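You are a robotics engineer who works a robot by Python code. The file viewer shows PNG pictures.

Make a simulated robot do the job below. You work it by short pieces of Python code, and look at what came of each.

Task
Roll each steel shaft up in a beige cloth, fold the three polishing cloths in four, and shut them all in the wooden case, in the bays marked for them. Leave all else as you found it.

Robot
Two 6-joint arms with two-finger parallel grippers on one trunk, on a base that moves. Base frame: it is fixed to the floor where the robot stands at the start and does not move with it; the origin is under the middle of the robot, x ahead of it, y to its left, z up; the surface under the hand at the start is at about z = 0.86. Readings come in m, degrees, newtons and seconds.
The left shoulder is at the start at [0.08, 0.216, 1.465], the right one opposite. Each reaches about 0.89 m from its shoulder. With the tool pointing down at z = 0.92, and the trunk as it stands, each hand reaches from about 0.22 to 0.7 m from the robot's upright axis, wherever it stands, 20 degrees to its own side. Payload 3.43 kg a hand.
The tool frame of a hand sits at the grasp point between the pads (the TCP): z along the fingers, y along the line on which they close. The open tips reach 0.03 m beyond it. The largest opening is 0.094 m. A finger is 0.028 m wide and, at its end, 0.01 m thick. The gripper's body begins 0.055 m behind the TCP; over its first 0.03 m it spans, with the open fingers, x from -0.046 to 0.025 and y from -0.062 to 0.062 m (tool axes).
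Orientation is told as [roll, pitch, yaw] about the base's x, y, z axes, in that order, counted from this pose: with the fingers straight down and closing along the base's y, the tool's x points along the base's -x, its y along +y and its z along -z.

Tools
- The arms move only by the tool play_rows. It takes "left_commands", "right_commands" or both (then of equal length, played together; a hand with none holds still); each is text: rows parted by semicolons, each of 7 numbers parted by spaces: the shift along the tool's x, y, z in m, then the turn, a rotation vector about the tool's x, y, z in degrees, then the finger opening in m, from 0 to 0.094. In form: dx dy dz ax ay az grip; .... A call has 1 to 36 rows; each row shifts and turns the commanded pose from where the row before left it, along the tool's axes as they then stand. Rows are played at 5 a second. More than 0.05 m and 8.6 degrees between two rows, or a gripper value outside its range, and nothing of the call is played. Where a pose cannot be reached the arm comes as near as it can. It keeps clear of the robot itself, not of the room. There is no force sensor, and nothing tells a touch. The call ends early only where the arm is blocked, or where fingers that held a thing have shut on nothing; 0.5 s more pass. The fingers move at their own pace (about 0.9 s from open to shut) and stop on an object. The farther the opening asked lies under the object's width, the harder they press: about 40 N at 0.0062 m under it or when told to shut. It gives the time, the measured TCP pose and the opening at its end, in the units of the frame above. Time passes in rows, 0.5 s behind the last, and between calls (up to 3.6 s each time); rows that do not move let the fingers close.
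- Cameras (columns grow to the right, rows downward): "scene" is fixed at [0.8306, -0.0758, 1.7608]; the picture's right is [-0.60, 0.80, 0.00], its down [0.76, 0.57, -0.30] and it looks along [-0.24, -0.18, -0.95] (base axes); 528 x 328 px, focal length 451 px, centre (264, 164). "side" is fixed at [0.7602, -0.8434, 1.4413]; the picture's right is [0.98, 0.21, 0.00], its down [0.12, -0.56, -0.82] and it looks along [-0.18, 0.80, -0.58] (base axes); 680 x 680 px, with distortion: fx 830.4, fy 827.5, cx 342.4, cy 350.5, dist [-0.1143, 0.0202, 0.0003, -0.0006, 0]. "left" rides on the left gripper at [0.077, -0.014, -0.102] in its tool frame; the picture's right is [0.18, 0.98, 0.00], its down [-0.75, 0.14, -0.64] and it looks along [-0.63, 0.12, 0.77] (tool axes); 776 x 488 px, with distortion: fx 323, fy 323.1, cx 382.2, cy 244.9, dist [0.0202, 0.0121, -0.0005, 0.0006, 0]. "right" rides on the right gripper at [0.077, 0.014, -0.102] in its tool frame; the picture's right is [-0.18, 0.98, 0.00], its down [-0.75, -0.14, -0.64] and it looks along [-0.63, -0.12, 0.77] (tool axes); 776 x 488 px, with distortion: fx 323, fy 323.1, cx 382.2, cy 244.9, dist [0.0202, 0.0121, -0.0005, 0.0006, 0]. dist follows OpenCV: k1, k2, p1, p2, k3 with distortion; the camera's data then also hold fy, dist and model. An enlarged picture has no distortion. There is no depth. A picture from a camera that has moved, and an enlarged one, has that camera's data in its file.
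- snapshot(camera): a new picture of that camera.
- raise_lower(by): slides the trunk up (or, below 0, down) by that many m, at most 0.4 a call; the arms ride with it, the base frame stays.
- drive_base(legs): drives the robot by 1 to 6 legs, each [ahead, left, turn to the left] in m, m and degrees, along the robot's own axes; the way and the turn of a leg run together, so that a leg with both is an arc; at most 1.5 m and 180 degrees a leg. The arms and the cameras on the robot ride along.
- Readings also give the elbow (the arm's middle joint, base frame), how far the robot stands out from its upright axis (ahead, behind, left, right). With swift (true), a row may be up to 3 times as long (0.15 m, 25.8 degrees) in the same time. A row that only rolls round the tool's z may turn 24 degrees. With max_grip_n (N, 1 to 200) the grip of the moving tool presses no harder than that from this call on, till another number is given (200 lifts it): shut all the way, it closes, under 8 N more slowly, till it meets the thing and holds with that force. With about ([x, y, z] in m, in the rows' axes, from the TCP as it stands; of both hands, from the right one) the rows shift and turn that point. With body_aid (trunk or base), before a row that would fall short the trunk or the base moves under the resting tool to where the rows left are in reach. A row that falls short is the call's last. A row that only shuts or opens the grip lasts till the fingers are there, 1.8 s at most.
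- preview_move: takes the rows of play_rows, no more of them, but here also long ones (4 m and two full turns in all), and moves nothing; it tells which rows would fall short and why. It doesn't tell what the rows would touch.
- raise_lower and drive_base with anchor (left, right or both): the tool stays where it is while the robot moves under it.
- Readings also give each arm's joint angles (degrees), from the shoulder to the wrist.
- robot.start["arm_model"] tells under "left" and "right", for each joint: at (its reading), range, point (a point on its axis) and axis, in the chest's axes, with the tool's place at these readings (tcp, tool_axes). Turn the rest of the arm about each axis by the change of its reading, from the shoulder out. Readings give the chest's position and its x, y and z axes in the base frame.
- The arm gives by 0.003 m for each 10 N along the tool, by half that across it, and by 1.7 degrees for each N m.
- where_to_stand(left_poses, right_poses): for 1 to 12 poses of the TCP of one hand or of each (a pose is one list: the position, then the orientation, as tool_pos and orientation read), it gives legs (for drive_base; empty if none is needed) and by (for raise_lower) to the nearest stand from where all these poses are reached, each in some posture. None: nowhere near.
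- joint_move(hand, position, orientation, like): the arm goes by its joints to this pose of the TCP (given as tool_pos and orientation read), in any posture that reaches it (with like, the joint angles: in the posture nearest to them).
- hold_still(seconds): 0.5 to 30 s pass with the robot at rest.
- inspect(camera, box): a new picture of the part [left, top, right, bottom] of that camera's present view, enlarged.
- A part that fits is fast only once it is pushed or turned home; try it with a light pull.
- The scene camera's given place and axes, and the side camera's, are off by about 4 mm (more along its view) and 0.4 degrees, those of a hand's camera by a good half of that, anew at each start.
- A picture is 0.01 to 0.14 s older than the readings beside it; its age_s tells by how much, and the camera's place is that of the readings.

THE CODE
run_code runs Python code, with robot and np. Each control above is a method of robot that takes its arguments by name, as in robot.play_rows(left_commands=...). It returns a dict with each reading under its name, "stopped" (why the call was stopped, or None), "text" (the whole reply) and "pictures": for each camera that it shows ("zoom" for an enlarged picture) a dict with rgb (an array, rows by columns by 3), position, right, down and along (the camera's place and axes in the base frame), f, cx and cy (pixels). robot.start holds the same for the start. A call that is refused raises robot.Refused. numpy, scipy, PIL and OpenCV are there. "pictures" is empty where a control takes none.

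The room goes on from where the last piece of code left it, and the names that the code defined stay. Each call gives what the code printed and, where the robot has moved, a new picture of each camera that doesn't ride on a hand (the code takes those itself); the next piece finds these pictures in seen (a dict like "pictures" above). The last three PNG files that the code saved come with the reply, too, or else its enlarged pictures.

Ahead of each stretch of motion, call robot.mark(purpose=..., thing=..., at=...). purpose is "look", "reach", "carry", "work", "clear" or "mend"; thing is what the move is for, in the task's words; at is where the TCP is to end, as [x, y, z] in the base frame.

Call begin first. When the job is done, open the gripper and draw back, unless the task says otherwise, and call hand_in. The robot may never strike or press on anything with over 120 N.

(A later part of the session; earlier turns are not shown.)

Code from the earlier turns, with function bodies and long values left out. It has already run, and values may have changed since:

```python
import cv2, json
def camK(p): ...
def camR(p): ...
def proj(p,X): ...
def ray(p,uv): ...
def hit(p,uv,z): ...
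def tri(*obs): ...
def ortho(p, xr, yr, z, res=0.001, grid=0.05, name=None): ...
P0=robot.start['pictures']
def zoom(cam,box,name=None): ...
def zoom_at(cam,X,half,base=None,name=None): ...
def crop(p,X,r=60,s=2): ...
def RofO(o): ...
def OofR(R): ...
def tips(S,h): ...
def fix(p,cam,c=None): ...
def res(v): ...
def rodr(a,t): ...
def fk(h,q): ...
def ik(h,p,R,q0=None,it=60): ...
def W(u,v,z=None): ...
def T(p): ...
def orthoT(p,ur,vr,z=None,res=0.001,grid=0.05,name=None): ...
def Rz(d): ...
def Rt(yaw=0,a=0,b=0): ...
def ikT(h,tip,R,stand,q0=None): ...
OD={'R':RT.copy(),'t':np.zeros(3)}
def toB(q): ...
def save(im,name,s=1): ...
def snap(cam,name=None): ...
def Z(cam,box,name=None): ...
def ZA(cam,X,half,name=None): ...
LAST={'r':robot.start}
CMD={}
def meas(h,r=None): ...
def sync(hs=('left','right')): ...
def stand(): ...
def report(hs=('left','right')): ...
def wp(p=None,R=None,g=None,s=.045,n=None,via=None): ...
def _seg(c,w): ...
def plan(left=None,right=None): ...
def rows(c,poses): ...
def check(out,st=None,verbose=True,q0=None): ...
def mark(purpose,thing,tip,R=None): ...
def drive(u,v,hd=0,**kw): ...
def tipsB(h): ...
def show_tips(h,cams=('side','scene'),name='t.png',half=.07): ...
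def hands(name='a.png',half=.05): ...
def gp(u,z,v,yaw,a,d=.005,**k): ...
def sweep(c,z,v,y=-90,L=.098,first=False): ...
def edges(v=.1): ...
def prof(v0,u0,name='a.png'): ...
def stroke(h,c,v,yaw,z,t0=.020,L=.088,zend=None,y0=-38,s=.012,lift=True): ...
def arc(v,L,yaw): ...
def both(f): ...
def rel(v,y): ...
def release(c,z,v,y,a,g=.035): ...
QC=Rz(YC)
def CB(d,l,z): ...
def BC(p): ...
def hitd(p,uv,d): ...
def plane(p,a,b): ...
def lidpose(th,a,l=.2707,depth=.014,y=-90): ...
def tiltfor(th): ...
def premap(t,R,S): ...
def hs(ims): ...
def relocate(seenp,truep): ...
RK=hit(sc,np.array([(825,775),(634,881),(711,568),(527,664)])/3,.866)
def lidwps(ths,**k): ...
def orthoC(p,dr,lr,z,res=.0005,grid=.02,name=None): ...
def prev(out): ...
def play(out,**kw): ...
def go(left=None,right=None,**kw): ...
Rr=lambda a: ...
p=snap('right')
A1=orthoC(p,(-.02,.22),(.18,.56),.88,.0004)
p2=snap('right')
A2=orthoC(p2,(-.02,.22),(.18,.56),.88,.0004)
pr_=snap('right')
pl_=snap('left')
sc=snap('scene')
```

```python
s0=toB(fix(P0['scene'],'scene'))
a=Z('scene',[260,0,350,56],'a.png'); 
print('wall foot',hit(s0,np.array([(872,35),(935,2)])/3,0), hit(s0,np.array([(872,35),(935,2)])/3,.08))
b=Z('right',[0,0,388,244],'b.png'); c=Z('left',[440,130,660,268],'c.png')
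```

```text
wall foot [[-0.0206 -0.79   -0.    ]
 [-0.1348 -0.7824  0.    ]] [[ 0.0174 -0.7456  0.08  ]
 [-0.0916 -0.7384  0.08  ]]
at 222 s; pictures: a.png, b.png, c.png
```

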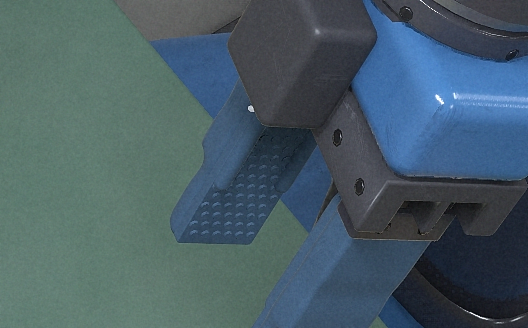

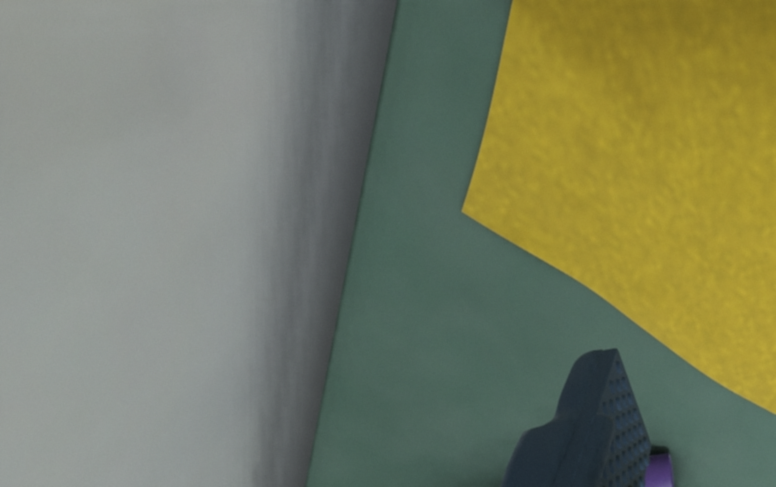

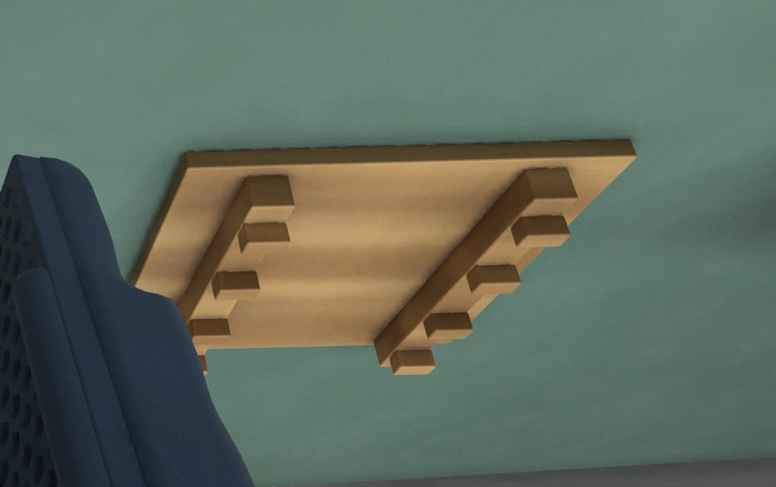

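```python
print('floor line',hit(s0,np.array([(882,62),(975,0)])/3,0))
def corner(cam,X,dirv,mask,half=.025,z=.8605,show=None):
    zc=ZA(cam,X,half); im=cv2.GaussianBlur(zc['rgb'],(0,0),1).astype(float); m=mask(im)
    ys,xs=np.nonzero(m); q=np.c_[xs,ys]+.5; Pw=hit(zc,q[::3],z); k=np.argmax(Pw[:,:2]@np.array(dirv))
    if show is not None:
        t=zc['rgb'].copy(); cv2.circle(t,tuple(map(int,q[::3][k])),4,(255,0,0),1); show.append(cv2.resize(t,None,fx=.5,fy=.5))
    return Pw[k]
YEL=lambda im:(im[...,0]-im[...,2]>45)&(im[...,0]>=im[...,1]-2)&(im[...,2]<.62*im[...,1])
sh=[]
y0=corner('left',[.683,-.416,.86],(1,1),YEL,show=sh); y1=corner('right',[.68,-.675,.86],(1,-1),YEL,show=sh); yt=corner('scene',[.6855,-.424,.86],(1,1),YEL,show=sh); print(y0,y1,yt)
save(hs(sh),'a.png')
relocate([hit(c,(187,167),.866),hit(c,(636,155),.866),y0],[RK[2],RK[0],yt])
zs=show_tips('left',name='b.png')
def body_pts(h,t,R,q,st):
    x,Q,A,Pn=fk(h,q); B=Rz(st[2]); o=np.array([st[0],st[1],st[3]])
    p=t-R[:,2]*.03
    return [(o+B@Pn[2],.07),(o+B@Pn[4],.058)]+[(p+R@np.array(v),r) for v,r in(((0,.062,-.06),.012),((0,-.062,-.06),.012),((-.046,0,-.07),.02),((.095,0,-.105),.03),((0,0,0),.03))]
def wall(out):
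    st=stand(); m=9;mu=0
    for h,ps in out.items():
        q=np.array(LAST['r'][h+'_joint angles'],float)
        for t,R,g in ps:
            q,e=ikT(h,t,R,st,q)
            for p,r in body_pts(h,t,R,q,st): m=min(m,p[1]-r); mu=max(mu,p[0]+r)
    return m,mu
_go=go
def go(left=None,right=None,**kw):
    m,mu=wall(plan(left,right))
    if m<-.738 or mu>1.09: raise RuntimeError(f'too near a wall {m:.3f} {mu:.3f}')
    return _go(left,right,**kw)
print(stand(),wall(plan([wp()],[wp()])), (np.array(LAST['r']['right_elbow'])-OD['t'])@OD['R'])
```

```text
floor line [[-0.0048 -0.7426  0.    ]
 [-0.1874 -0.75    0.    ]]
[ 0.6834 -0.4157  0.8605] [ 0.6806 -0.6743  0.8605] [ 0.6858 -0.4224  0.8605]
turn 0.33 shift [-0.0044  0.0075] resid mm [[1.0, 0.4], [-0.8, -1.0], [-0.2, 0.6]]
side scale 1.0 offset 0 [[271.0, 397.0], [225.0, 388.0], [467.0, 297.0], [416.0, 291.0]]
scene scale 2.073 offset 680 [[458.0, 256.0], [571.0, 259.0], [531.0, 435.0], [645.0, 435.0]]
(np.float64(0.14702591819643426), np.float64(-0.4309253543692456), np.float64(1.723319714799615), np.float64(1.5044999999999995)) (np.float64(-0.7053258598013288), np.float64(0.6399391858606973)) [ 0.2683 -0.6358  1.142 ]
at 222 s; pictures: a.png, b.png
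```

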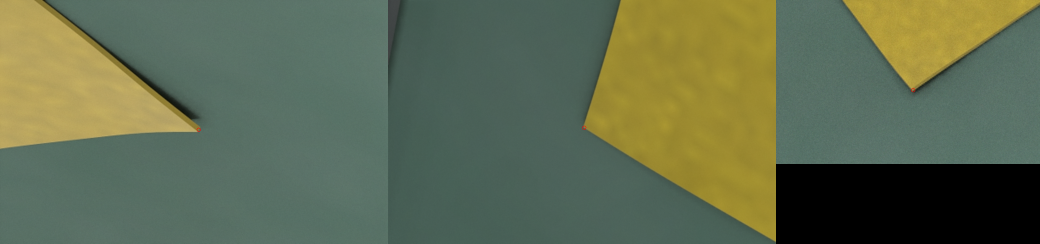

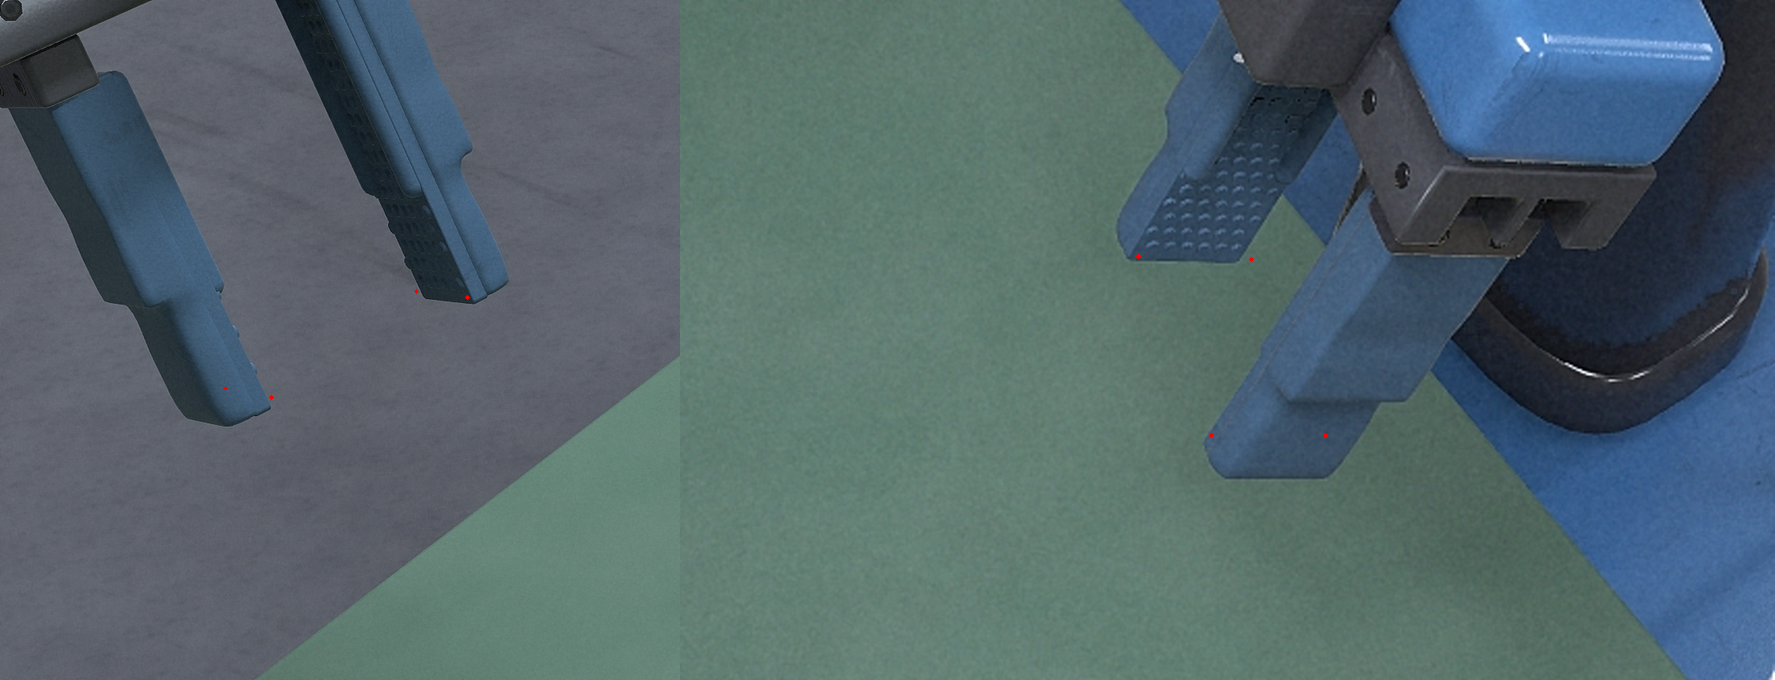

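```python
mark('reach','yellow polishing cloth',[.44,-.435,.86])
go(left=[wp([.44,-.435,.892],Rt(0),.028,via=[[.45,-.40,.96]])],right=[wp([.44,-.655,.892],Rt(0),.028,via=[[.46,-.65,.95]])],max_grip_n=40)
sync(); pl_=snap('left'); pr_=snap('right'); save(hs([pl_,pr_]),'a.png')
save(hs([ortho(pl_,(.39,.72),(-.56,-.36),.8612,.0005,.02),ortho(pr_,(.39,.72),(-.73,-.53),.8612,.0005,.02)]),'b.png')
```

```text
left tip [ 0.4393 -0.436   0.8923] err mm [-0.7 -1.   0.3] deg 0.3 open 0.0277 q [-47  -7   0 101   0 -94  46]
right tip [ 0.4403 -0.6555  0.8915] err mm [ 0.3 -0.5 -0.5] deg 0.3 open 0.028 q [  5 -24   0 115   0 -91  -3]
at 224 s; pictures: scene, side, a.png, b.png
```

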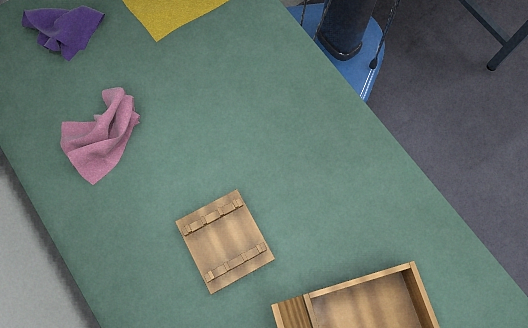

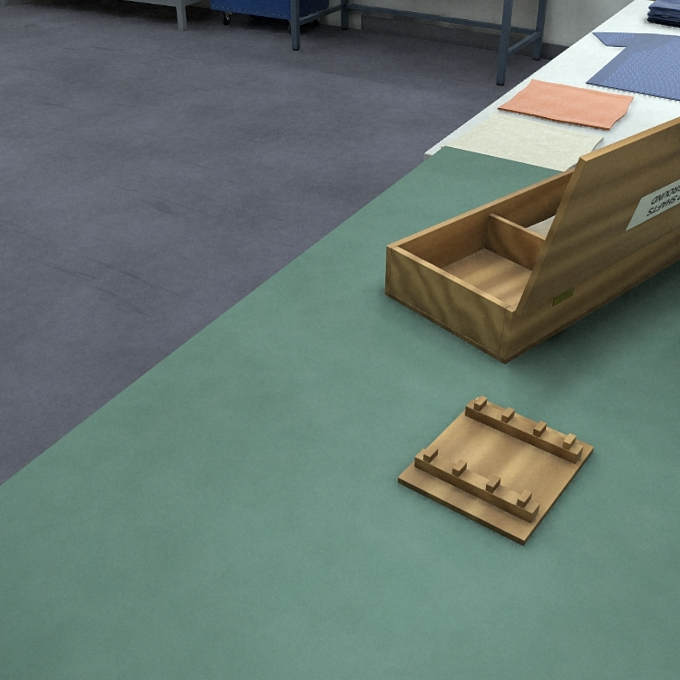

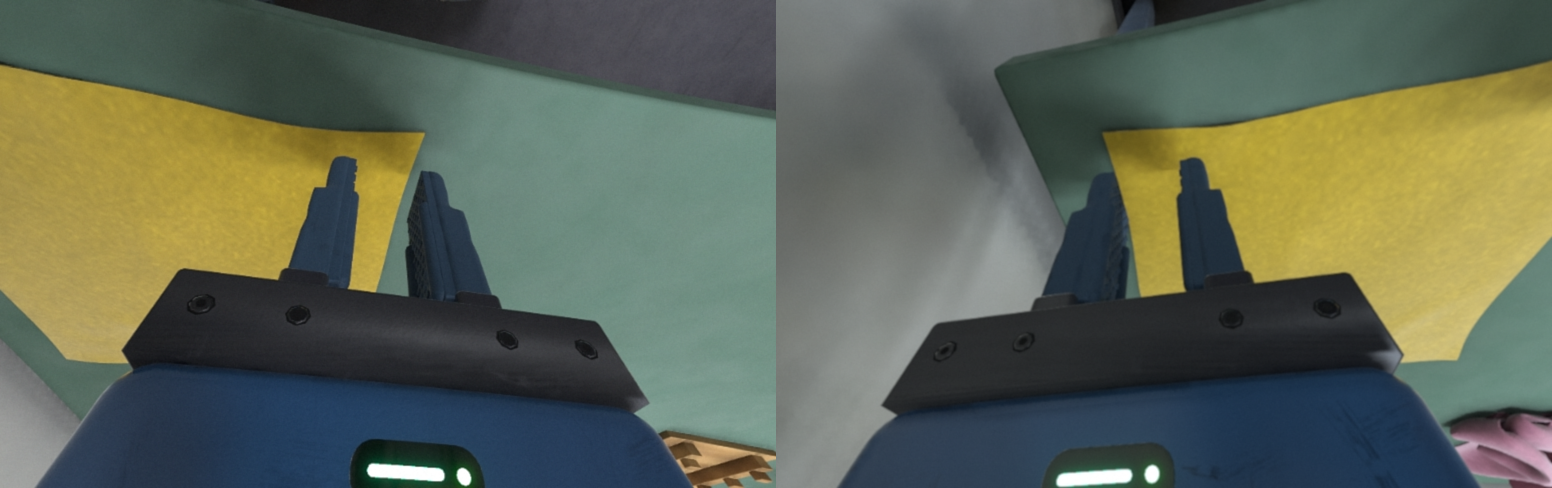

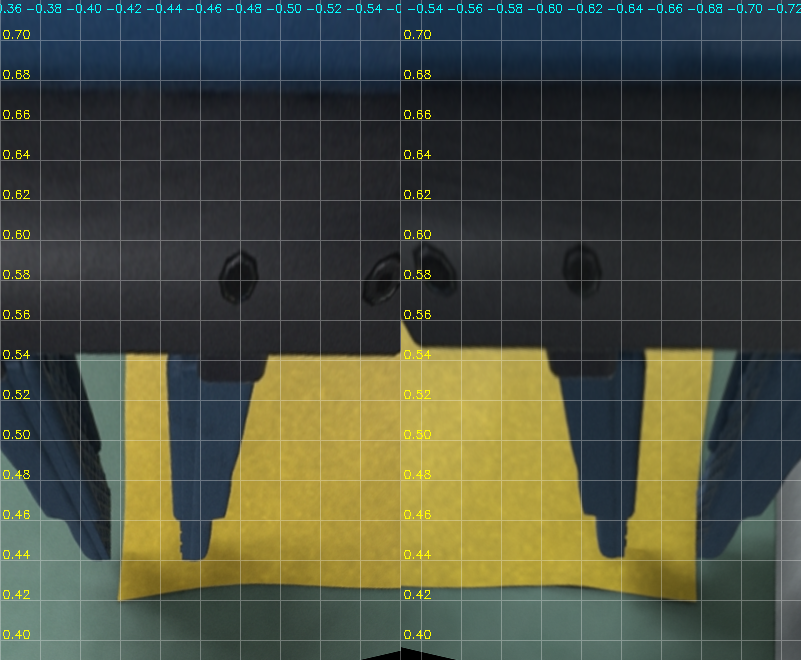

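```python
import inspect as _insp
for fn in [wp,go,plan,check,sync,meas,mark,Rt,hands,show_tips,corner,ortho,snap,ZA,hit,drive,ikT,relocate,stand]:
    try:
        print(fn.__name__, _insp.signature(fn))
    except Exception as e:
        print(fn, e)
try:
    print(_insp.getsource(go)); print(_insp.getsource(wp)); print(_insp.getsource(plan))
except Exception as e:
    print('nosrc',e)
print(CMD)
hands('h0')
```

```text
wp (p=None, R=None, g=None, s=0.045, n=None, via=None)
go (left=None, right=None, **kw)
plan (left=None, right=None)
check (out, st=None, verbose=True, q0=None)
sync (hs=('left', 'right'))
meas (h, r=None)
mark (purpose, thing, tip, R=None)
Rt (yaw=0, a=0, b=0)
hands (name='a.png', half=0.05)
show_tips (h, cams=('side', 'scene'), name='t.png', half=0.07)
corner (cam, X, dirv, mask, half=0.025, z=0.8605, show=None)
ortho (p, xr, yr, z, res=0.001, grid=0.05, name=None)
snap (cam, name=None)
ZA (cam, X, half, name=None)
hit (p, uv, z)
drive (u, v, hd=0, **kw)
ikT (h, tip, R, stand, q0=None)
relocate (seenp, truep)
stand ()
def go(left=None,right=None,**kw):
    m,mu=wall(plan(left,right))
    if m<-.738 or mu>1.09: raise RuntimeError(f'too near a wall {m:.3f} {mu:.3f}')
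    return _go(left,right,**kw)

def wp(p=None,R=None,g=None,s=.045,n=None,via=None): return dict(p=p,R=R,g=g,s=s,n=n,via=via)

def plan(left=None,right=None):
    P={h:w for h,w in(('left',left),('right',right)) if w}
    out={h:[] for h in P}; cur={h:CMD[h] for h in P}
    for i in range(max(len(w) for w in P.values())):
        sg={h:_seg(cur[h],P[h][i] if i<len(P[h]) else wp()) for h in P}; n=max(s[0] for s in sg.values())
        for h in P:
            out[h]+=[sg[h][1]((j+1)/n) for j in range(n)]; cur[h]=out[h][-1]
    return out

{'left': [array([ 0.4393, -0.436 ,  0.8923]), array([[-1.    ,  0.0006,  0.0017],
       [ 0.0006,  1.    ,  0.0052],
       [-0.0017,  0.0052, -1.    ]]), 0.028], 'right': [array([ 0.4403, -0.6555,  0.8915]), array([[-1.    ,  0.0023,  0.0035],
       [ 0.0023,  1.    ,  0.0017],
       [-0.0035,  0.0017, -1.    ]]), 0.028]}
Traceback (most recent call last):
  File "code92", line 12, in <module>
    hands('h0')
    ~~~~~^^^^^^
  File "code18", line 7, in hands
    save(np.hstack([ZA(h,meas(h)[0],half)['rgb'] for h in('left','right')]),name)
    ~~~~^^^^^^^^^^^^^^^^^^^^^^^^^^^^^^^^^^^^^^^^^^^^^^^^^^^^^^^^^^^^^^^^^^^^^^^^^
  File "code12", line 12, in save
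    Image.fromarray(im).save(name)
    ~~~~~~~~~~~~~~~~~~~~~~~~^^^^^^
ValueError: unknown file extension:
at 224 s; pictures: 579_zoom.png, 581_zoom.png
```

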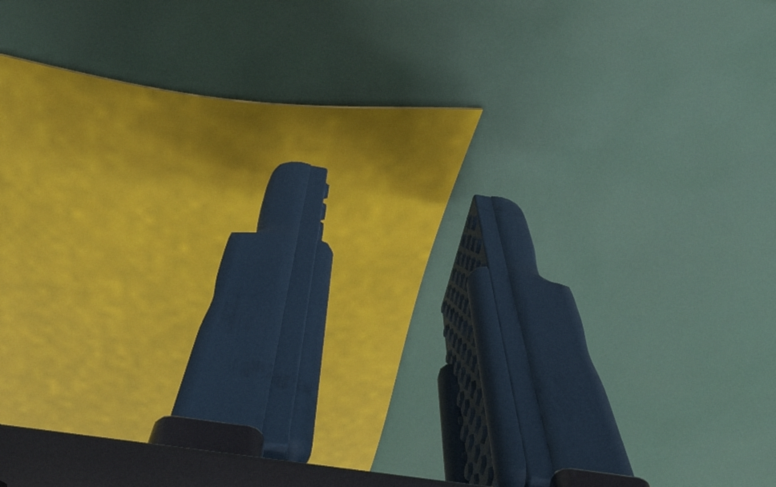

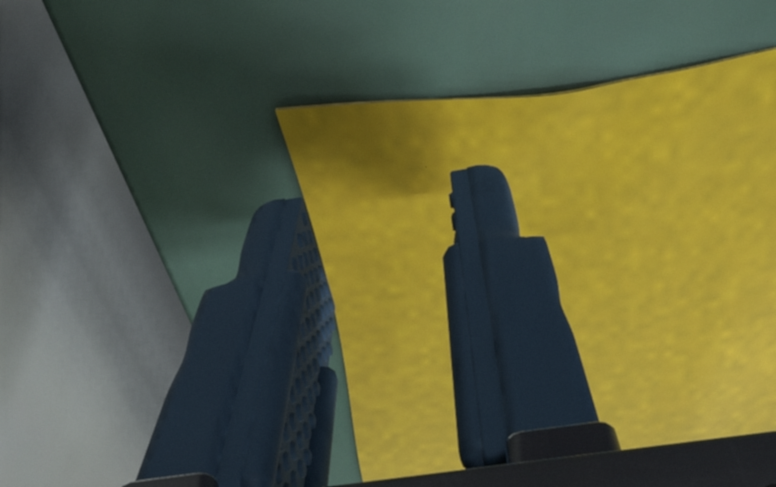

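```python
pl=snap('left'); pr=snap('right'); ps=snap('scene'); pd=snap('side')
save(np.hstack([pl['rgb'],pr['rgb']]),'a.png')
save(ps['rgb'],'b.png',2)
save(pd['rgb'],'c.png')
print(stand())
```

```text
(np.float64(0.14722379237235309), np.float64(-0.4319106694510872), np.float64(1.723319714799615), np.float64(1.5044999999999995))
at 224 s; pictures: a.png, b.png, c.png
```

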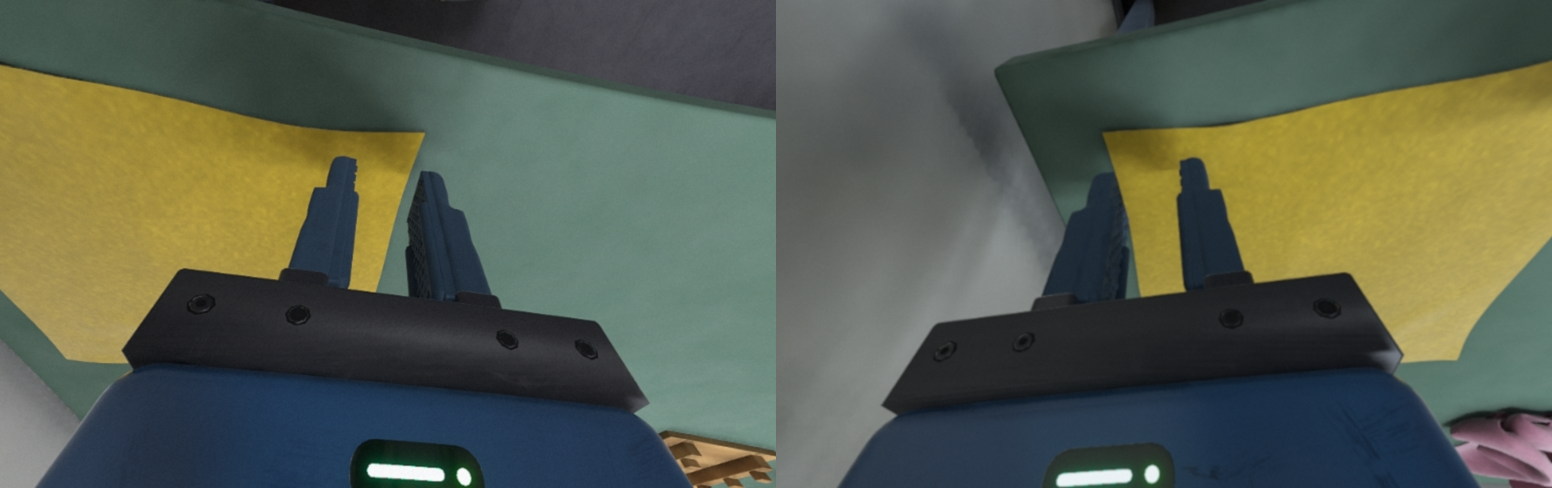

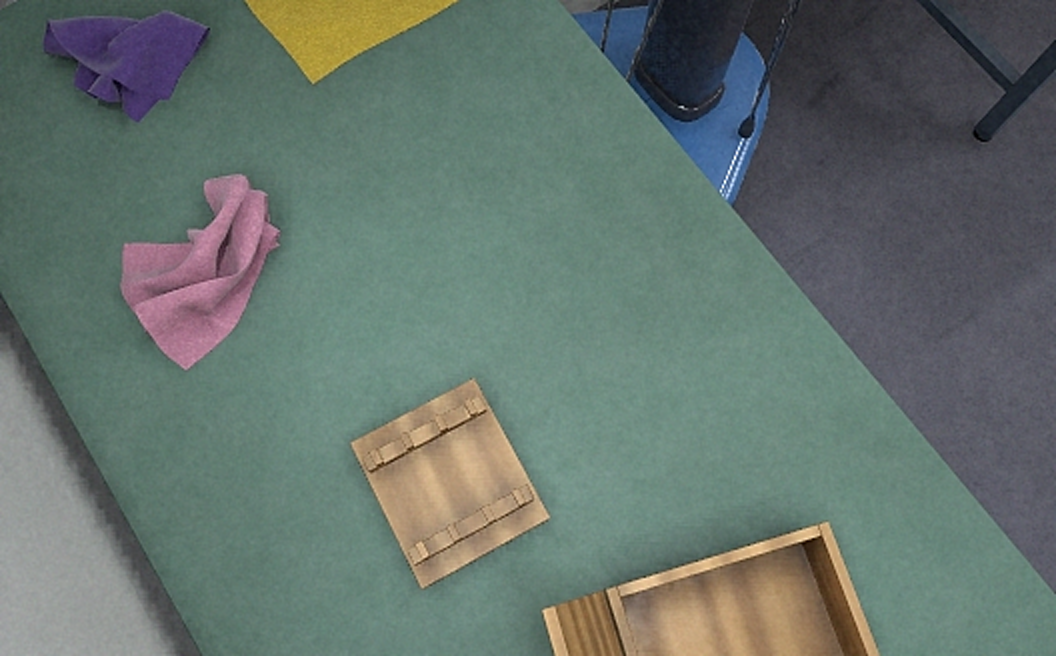

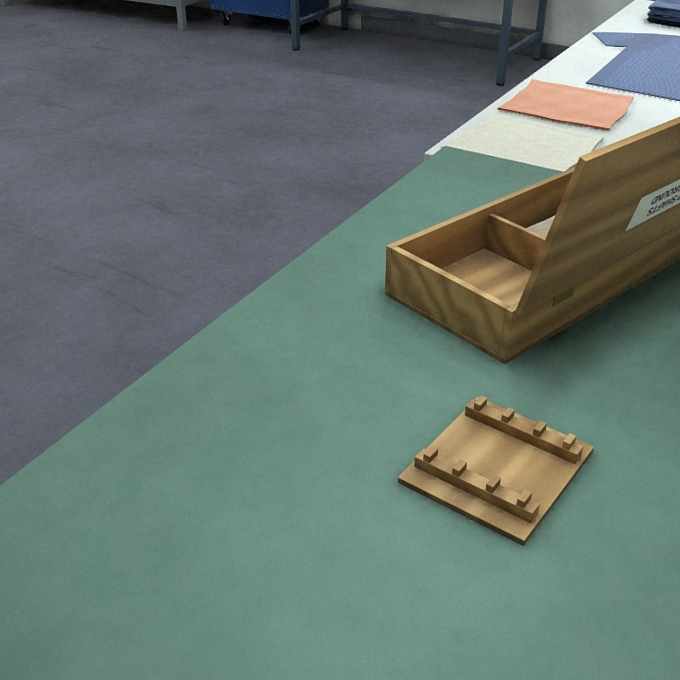

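```python
a=ortho(pl,(0.39,0.49),(-0.50,-0.39),0.8605,res=0.0002,grid=0.01)
b=ortho(pr,(0.39,0.49),(-0.71,-0.60),0.8605,res=0.0002,grid=0.01)
save(np.hstack([a,b]),'a.png')
print(meas('left')[0],meas('right')[0])
```

```text
[ 0.4393 -0.436   0.8923] [ 0.4403 -0.6555  0.8915]
at 224 s; pictures: a.png
```

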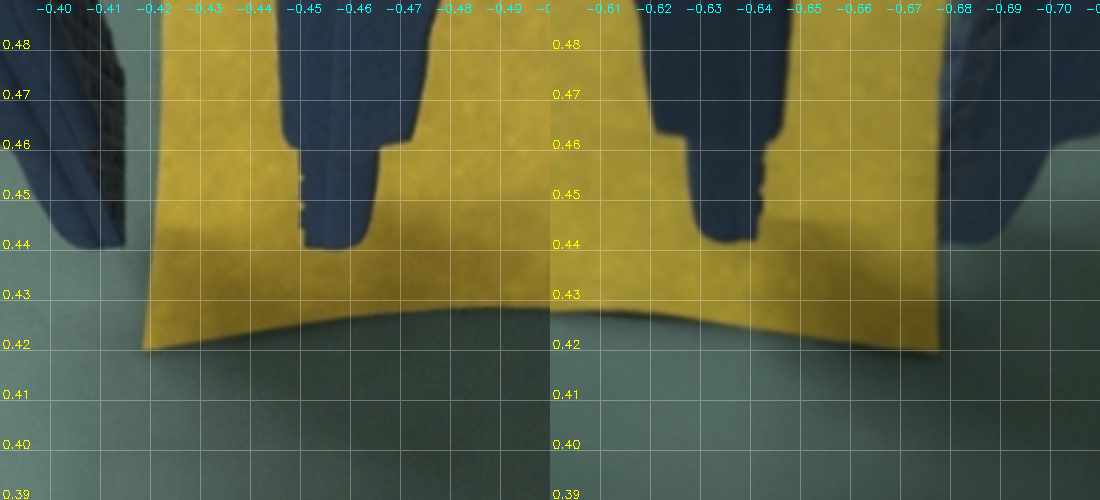

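```python
R_=Rt(0)
pL=np.array([.434,-.4405,.859]); pR=np.array([.4335,-.6575,.859])
mark('reach','yellow polishing cloth',pL)
go(left=[wp(pL+[0,0,.008],R_,.028),wp(pL,n=1)],right=[wp(pR+[0,0,.008],R_,.028),wp(pR,n=1)])
hands('a.png',.04)
```

```text
left tip [ 0.435  -0.4403  0.8617] err mm [1.  0.2 2.7] deg 0.3 open 0.0276 q [-48  -6   0  95   0 -89  46]
right tip [ 0.4333 -0.6572  0.8615] err mm [-0.2  0.3  2.5] deg 0.3 open 0.028 q [  5 -24   0 109   0 -86  -3]
at 225 s; pictures: scene, side, a.png
```

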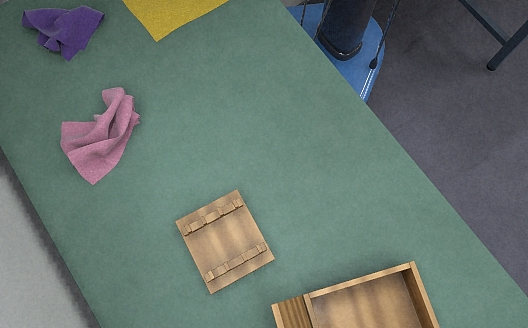

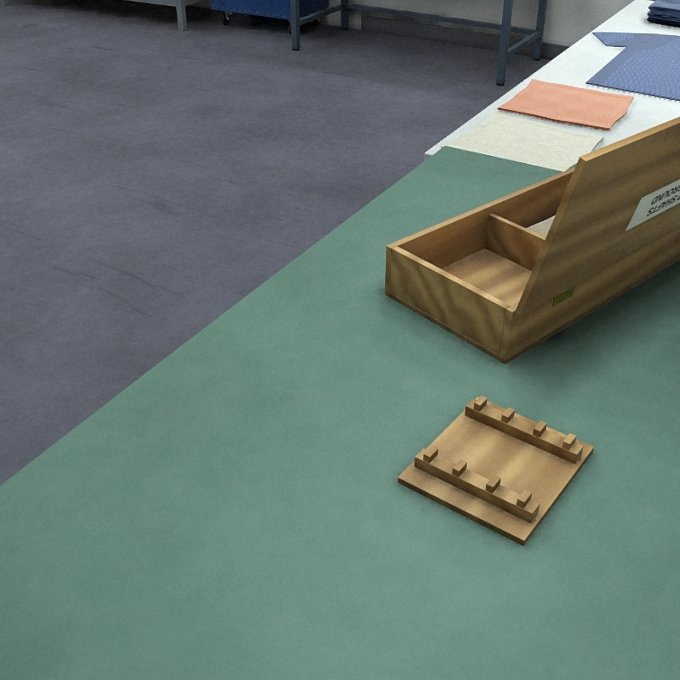

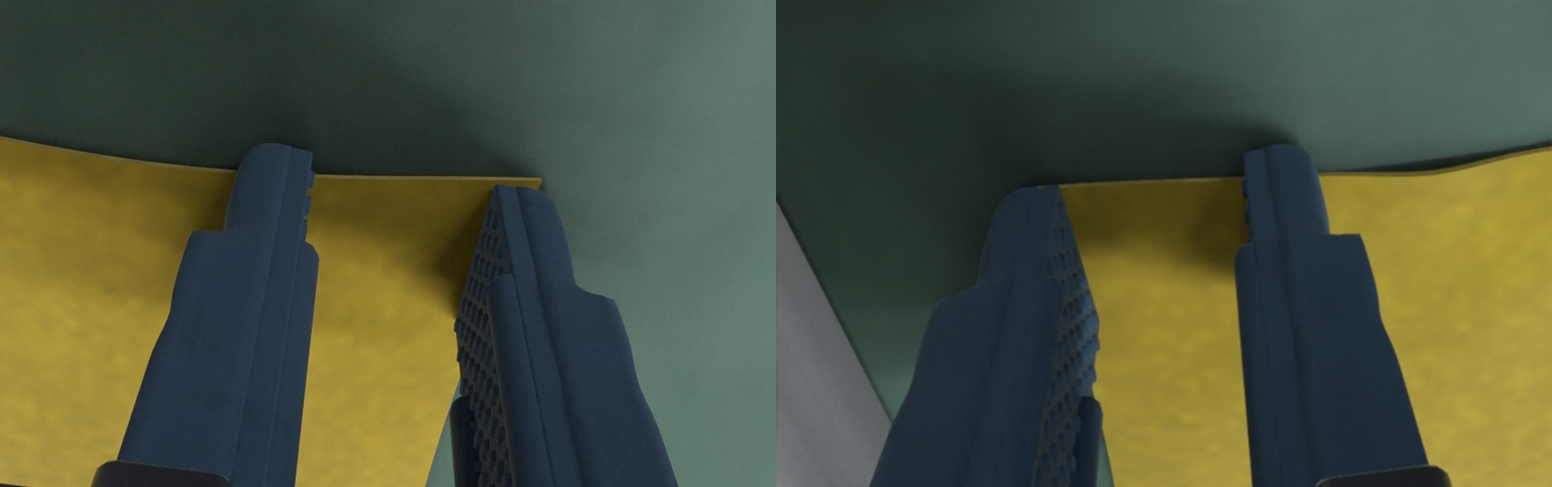

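```python
go(left=[wp(pL+[0,-.011,0.0005],g=0.,n=4),wp(n=2)],right=[wp(pR+[0,.011,0.0005],g=0.,n=4),wp(n=2)],max_grip_n=40)
hands('a.png',.04)
```

```text
left tip [ 0.4349 -0.4511  0.8618] err mm [0.9 0.4 2.3] deg 0.5 open 0.0 q [-50  -5   0  94   0 -88  48]
right tip [ 0.4332 -0.6463  0.8615] err mm [-0.3  0.2  2. ] deg 0.3 open 0.0 q [  2 -24   0 109   0 -86  -1]
at 226 s; pictures: scene, side, a.png
```

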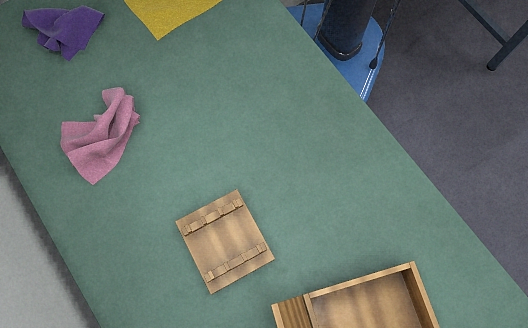

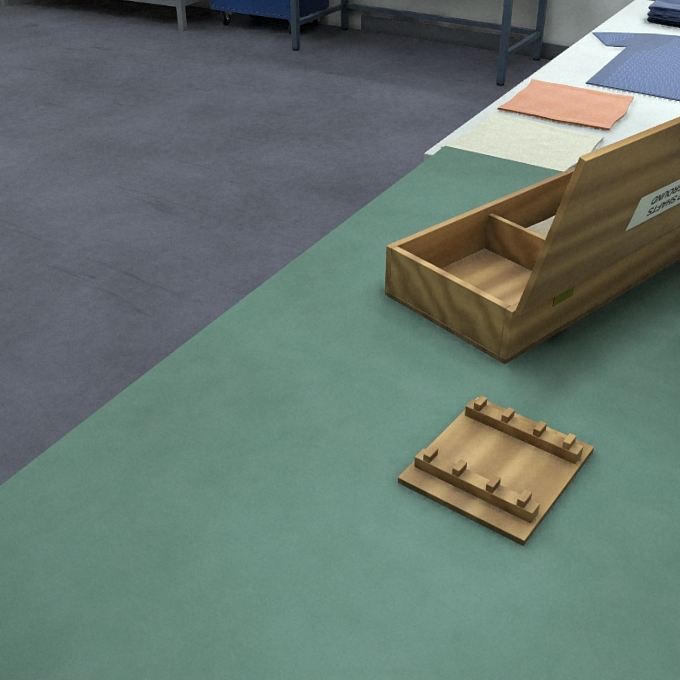

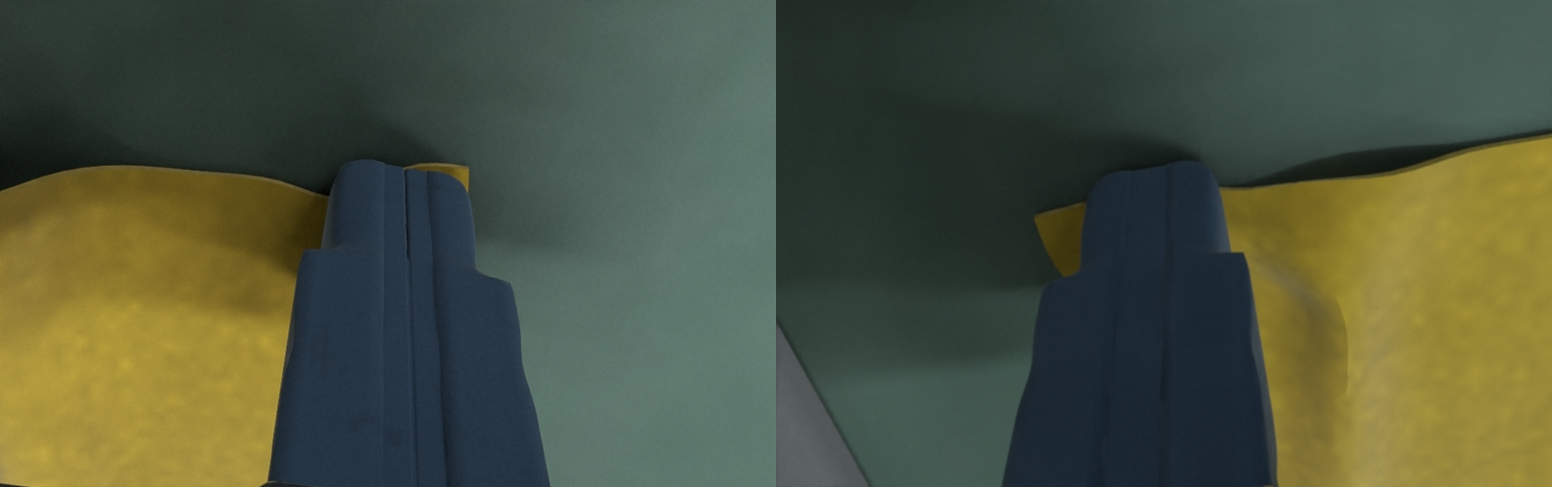

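```python
pl=snap('left'); pr=snap('right')
save(np.hstack([pl['rgb'],pr['rgb']]),'a.png')
a=ZA('left',meas('left')[0]+[0,0,.005],.02)['rgb']; b=ZA('right',meas('right')[0]+[0,0,.005],.02)['rgb']
save((np.clip((np.hstack([a,b])/255.)**.6,0,1)*255).astype(np.uint8),'b.png')
print(LAST['r']['text'])
```

```text
time: 226.1
left_tool_pos: [0.2804, -0.5631, 0.8918]
left_orientation: [-0.4, -0.2, -17.0]
left_opening: 0.0
left_joint angles: [-49.6, -5.4, 0.0, 94.2, 0.1, -88.4, 47.9]
left_elbow: [0.146, -0.275, 1.14]
right_tool_pos: [0.2216, -0.7494, 0.8915]
right_orientation: [-0.1, 0.0, -16.8]
right_opening: 0.0
right_joint angles: [2.3, -23.9, 0.0, 109.4, -0.1, -85.5, -0.8]
right_elbow: [-0.077, -0.654, 1.158]
left joints allow a turn about the tool's z of: [220.0, -120.0]
right joints allow a turn about the tool's z of: [170.0, -170.0]
trunk travel left (down, up): [-0.836, 0.004]
robot x, y, heading: [0.0114, -0.4572, -15.3]
stands out: [0.34, 0.41, 0.38, 0.34]
chest position: [0.0102, -0.4589, 1.5045]
chest axes: [[0.9644, -0.2646, 0.0006], [0.2646, 0.9644, -0.0003], [-0.0005, 0.0005, 1.0]]
at 226 s; pictures: a.png, b.png
```

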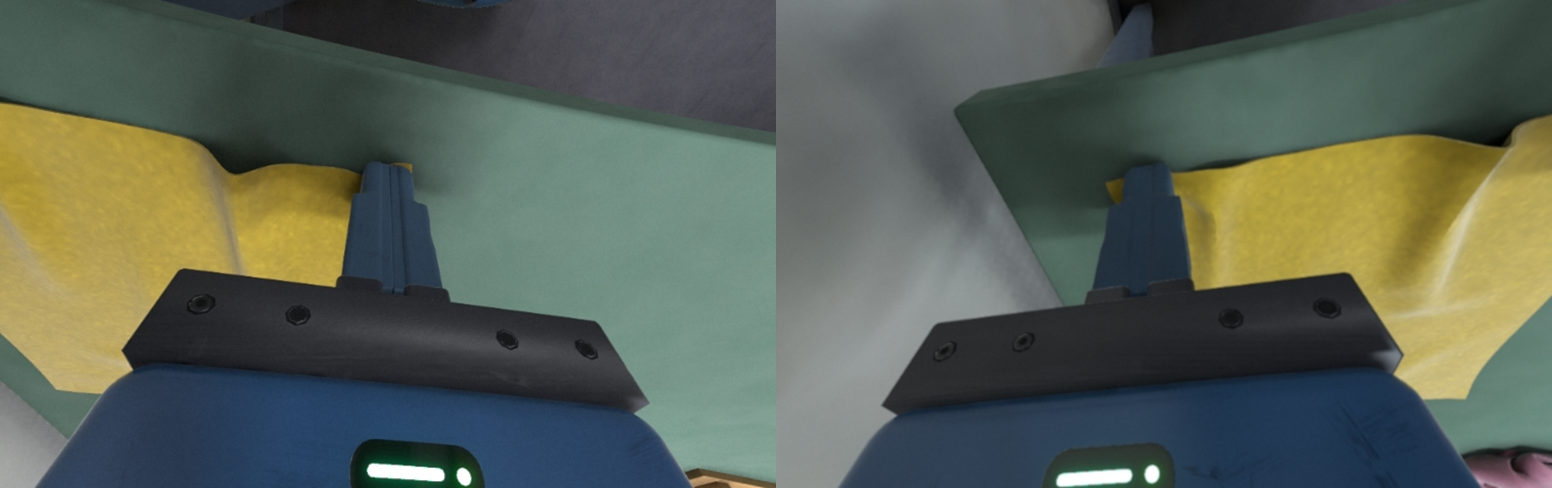

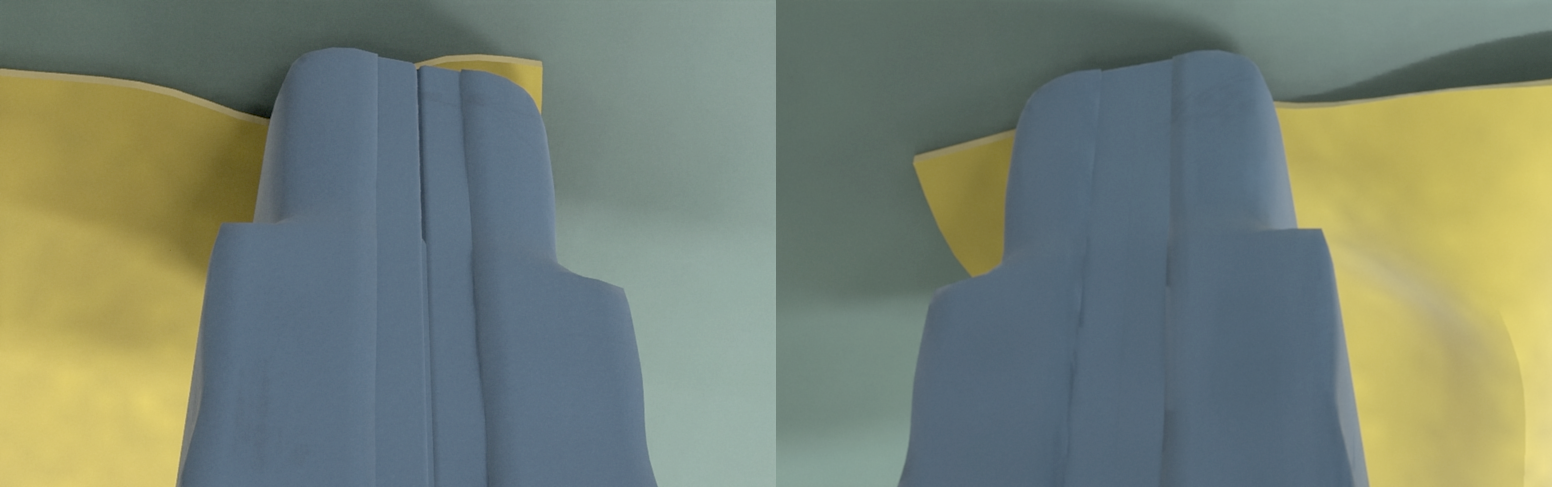

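```python
a=ortho(pl,(0.39,0.55),(-0.60,-0.39),0.8605,res=0.0003,grid=0.01)
b=ortho(pr,(0.39,0.55),(-0.71,-0.50),0.8605,res=0.0003,grid=0.01)
save(np.hstack([a,b]),'a.png')
for yawL,yawR in[(-90,-90),(90,-90)]:
    L=[wp([.434,-.428,.8595]),wp([.44,-.432,.885],Rt(yawL*.2),.02),wp([.448,-.434,.88],Rt(yawL),.045),wp([.448,-.434,.859]),wp([.55,-.434,.975],Rt(yawL,-5)),wp([.65,-.434,.87],Rt(yawL,-15))]
    Rr=[wp([.4335,-.66,.8595]),wp([.44,-.662,.885],Rt(yawR*.2),.02),wp([.448,-.663,.88],Rt(yawR),.045),wp([.448,-.663,.859]),wp([.55,-.663,.975],Rt(yawR,-5)),wp([.65,-.663,.87],Rt(yawR,-15))]
    out=plan(L,Rr); print(len(out['left']),wall(out)); print(check(out)); print(prev(out)[:600])
```

```text
22 (np.float64(-0.7343270241794997), np.float64(0.7686735527336268))
left 22 rows; short: [] max joint step 27 elbow min 30.0 wrist -111.0 -83.0
right 22 rows; short: [] max joint step 17 elbow min 59.0 wrist -114.0 -85.0
True
every row is in reach
22 (np.float64(-0.7343270241794997), np.float64(0.768698459870264))
left 22 rows; short: [] max joint step 27 elbow min 30.0 wrist -111.0 -83.0
right 22 rows; short: [] max joint step 17 elbow min 59.0 wrist -114.0 -85.0
True
every row is in reach
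at 226 s; pictures: scene, side, a.png
```

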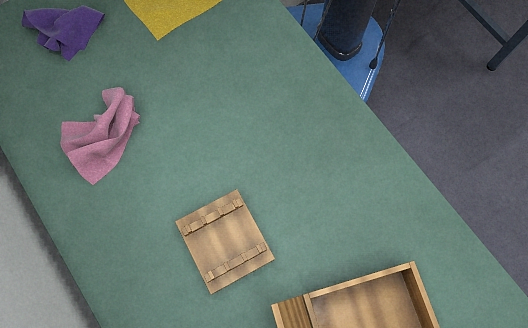

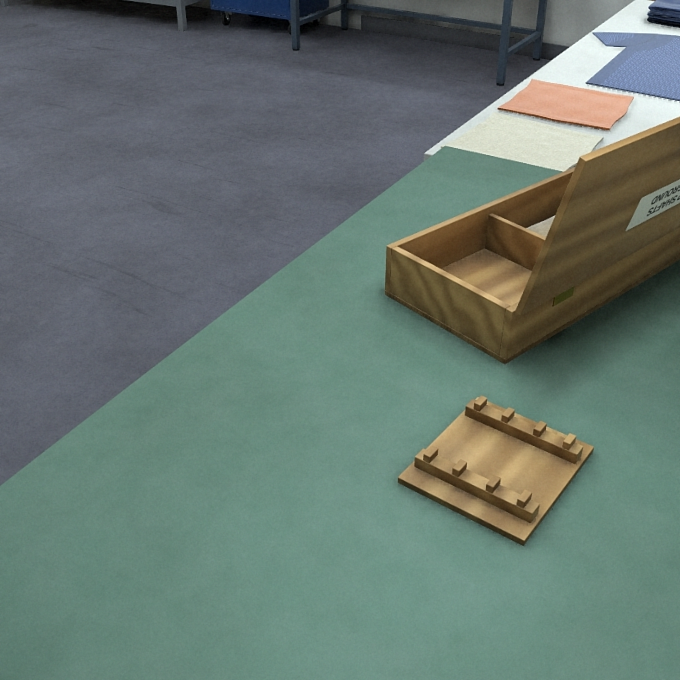

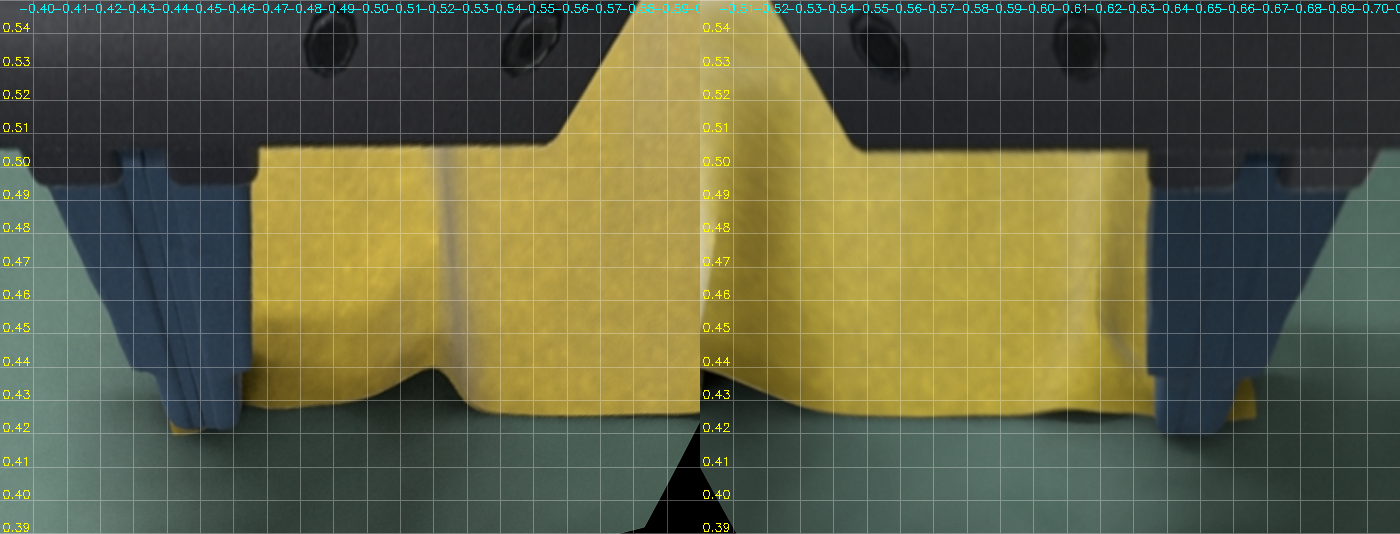

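```python
mark('mend','yellow polishing cloth',[.448,-.434,.88])
R9=Rt(-90)
L=[wp([.434,-.4305,.860],n=2),wp([.436,-.431,.875],Rt(-8),0.),wp([.449,-.435,.878],R9,.046,n=10)]
Rr=[wp([.4335,-.6575,.860],n=2),wp([.436,-.658,.875],Rt(-8),0.),wp([.449,-.662,.878],R9,.046,n=10)]
go(L,Rr)
sync()
pl=snap('left'); pr=snap('right')
save(np.hstack([pl['rgb'],pr['rgb']]),'b.png')
a=ortho(pl,(0.39,0.55),(-0.55,-0.39),0.8605,res=0.0003,grid=0.01)
b=ortho(pr,(0.39,0.55),(-0.71,-0.55),0.8605,res=0.0003,grid=0.01)
save(np.hstack([a,b]),'a.png')
print(CMD)
```

```text
left tip [ 0.45   -0.4341  0.8777] err mm [ 1.   0.9 -0.3] deg 0.5 open 0.0461 q [-45  -6   0  98   0 -92 -46]
right tip [ 0.4492 -0.661   0.8785] err mm [0.2 1.  0.5] deg 0.4 open 0.0461 q [  6 -22   0 111   0 -90  85]
{'left': [array([ 0.45  , -0.4341,  0.8777]), array([[ 0.0023,  1.    , -0.0035],
       [ 1.    , -0.0024, -0.007 ],
       [-0.007 , -0.0035, -1.    ]]), 0.046], 'right': [array([ 0.4492, -0.661 ,  0.8785]), array([[-0.0029,  1.    , -0.0052],
       [ 1.    ,  0.0029,  0.0035],
       [ 0.0035, -0.0052, -1.    ]]), 0.046]}
at 229 s; pictures: scene, side, b.png, a.png
```

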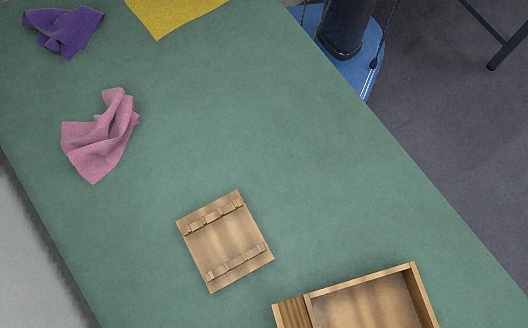

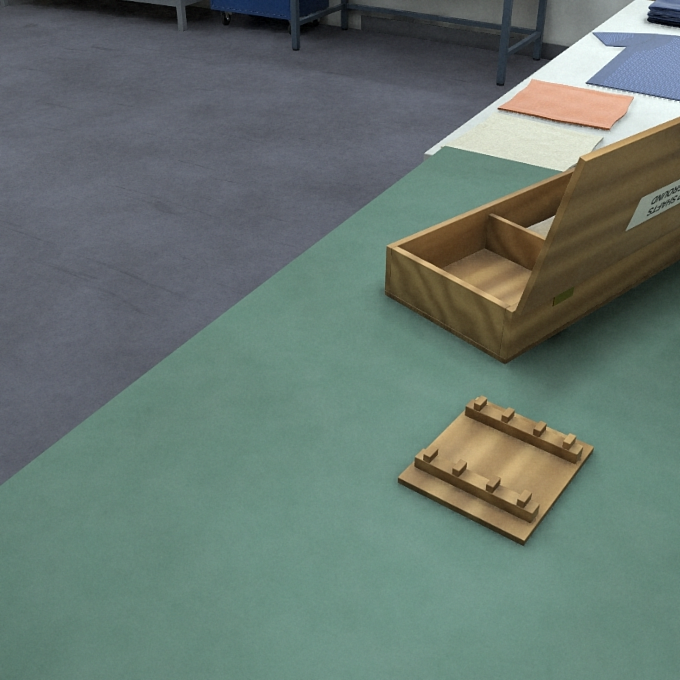

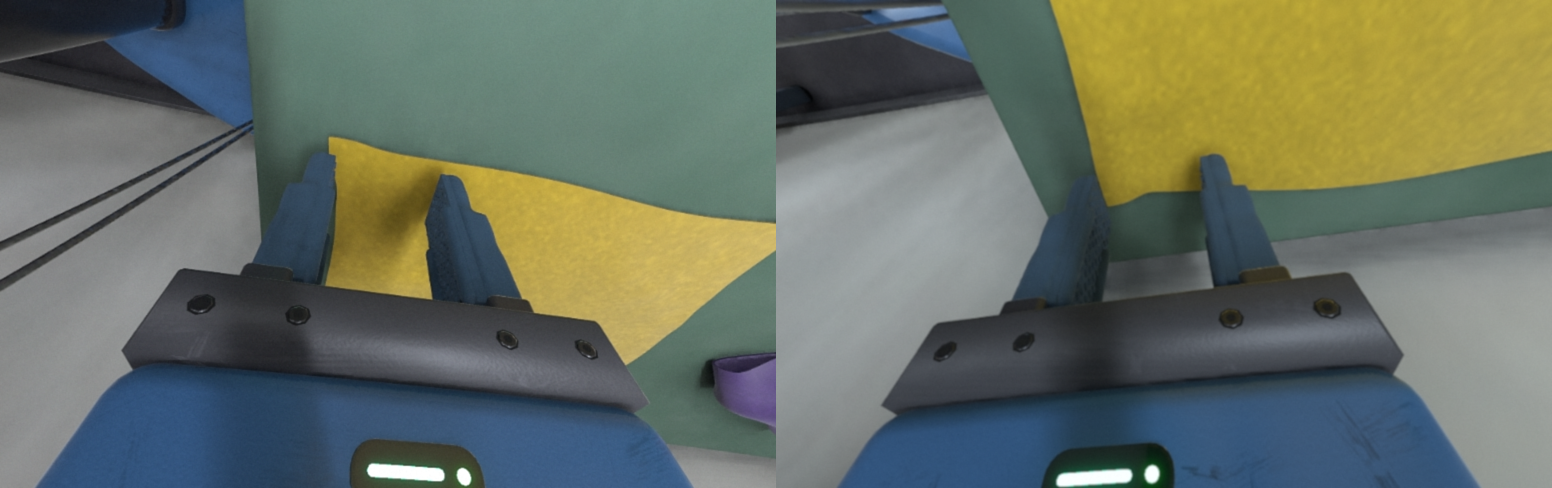

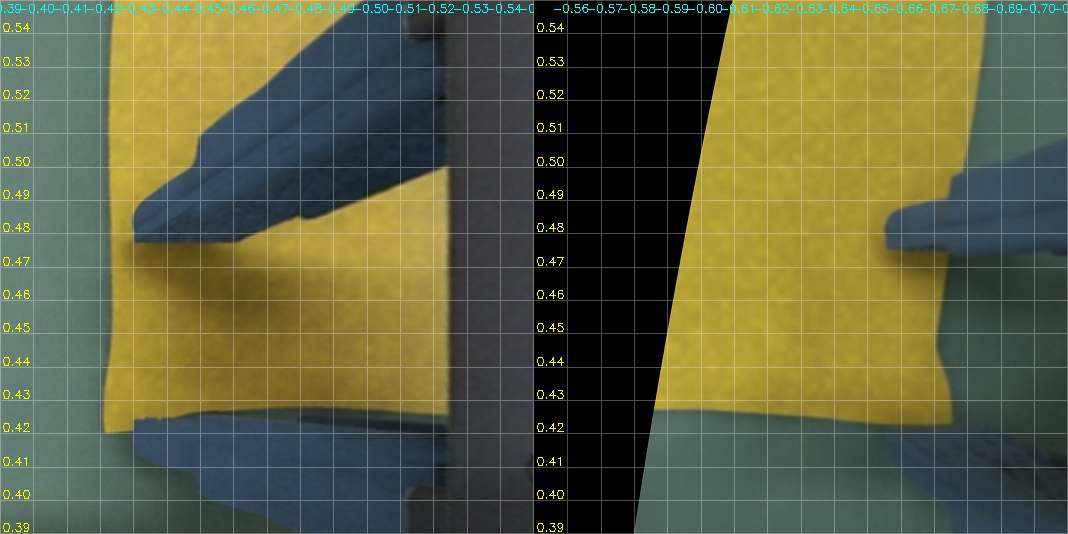

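```python
pL=np.array([.455,-.4375,.859]); pR=np.array([.455,-.656,.859])
mark('mend','yellow polishing cloth',pL)
go(left=[wp(pL+[0,0,.006],R9,.046),wp(pL,n=1),wp(g=.028,n=4)],right=[wp(pR+[0,0,.006],R9,.046),wp(pR,n=1),wp(g=.028,n=4)])
print(LAST['r']['left_orientation'],LAST['r']['right_orientation'])
hands('a.png',.04)
```

```text
left tip [ 0.4547 -0.4381  0.8618] err mm [-0.3 -0.6  2.8] deg 0.2 open 0.0262 q [-46  -4   0  93   0 -89 -46]
right tip [ 0.4547 -0.6559  0.8614] err mm [-0.3  0.1  2.4] deg 0.4 open 0.027 q [  4 -21   0 107   0 -86  87]
[0.1, -0.1, -106.9] [0.2, -0.3, -107.0]
at 232 s; pictures: scene, side, a.png
```

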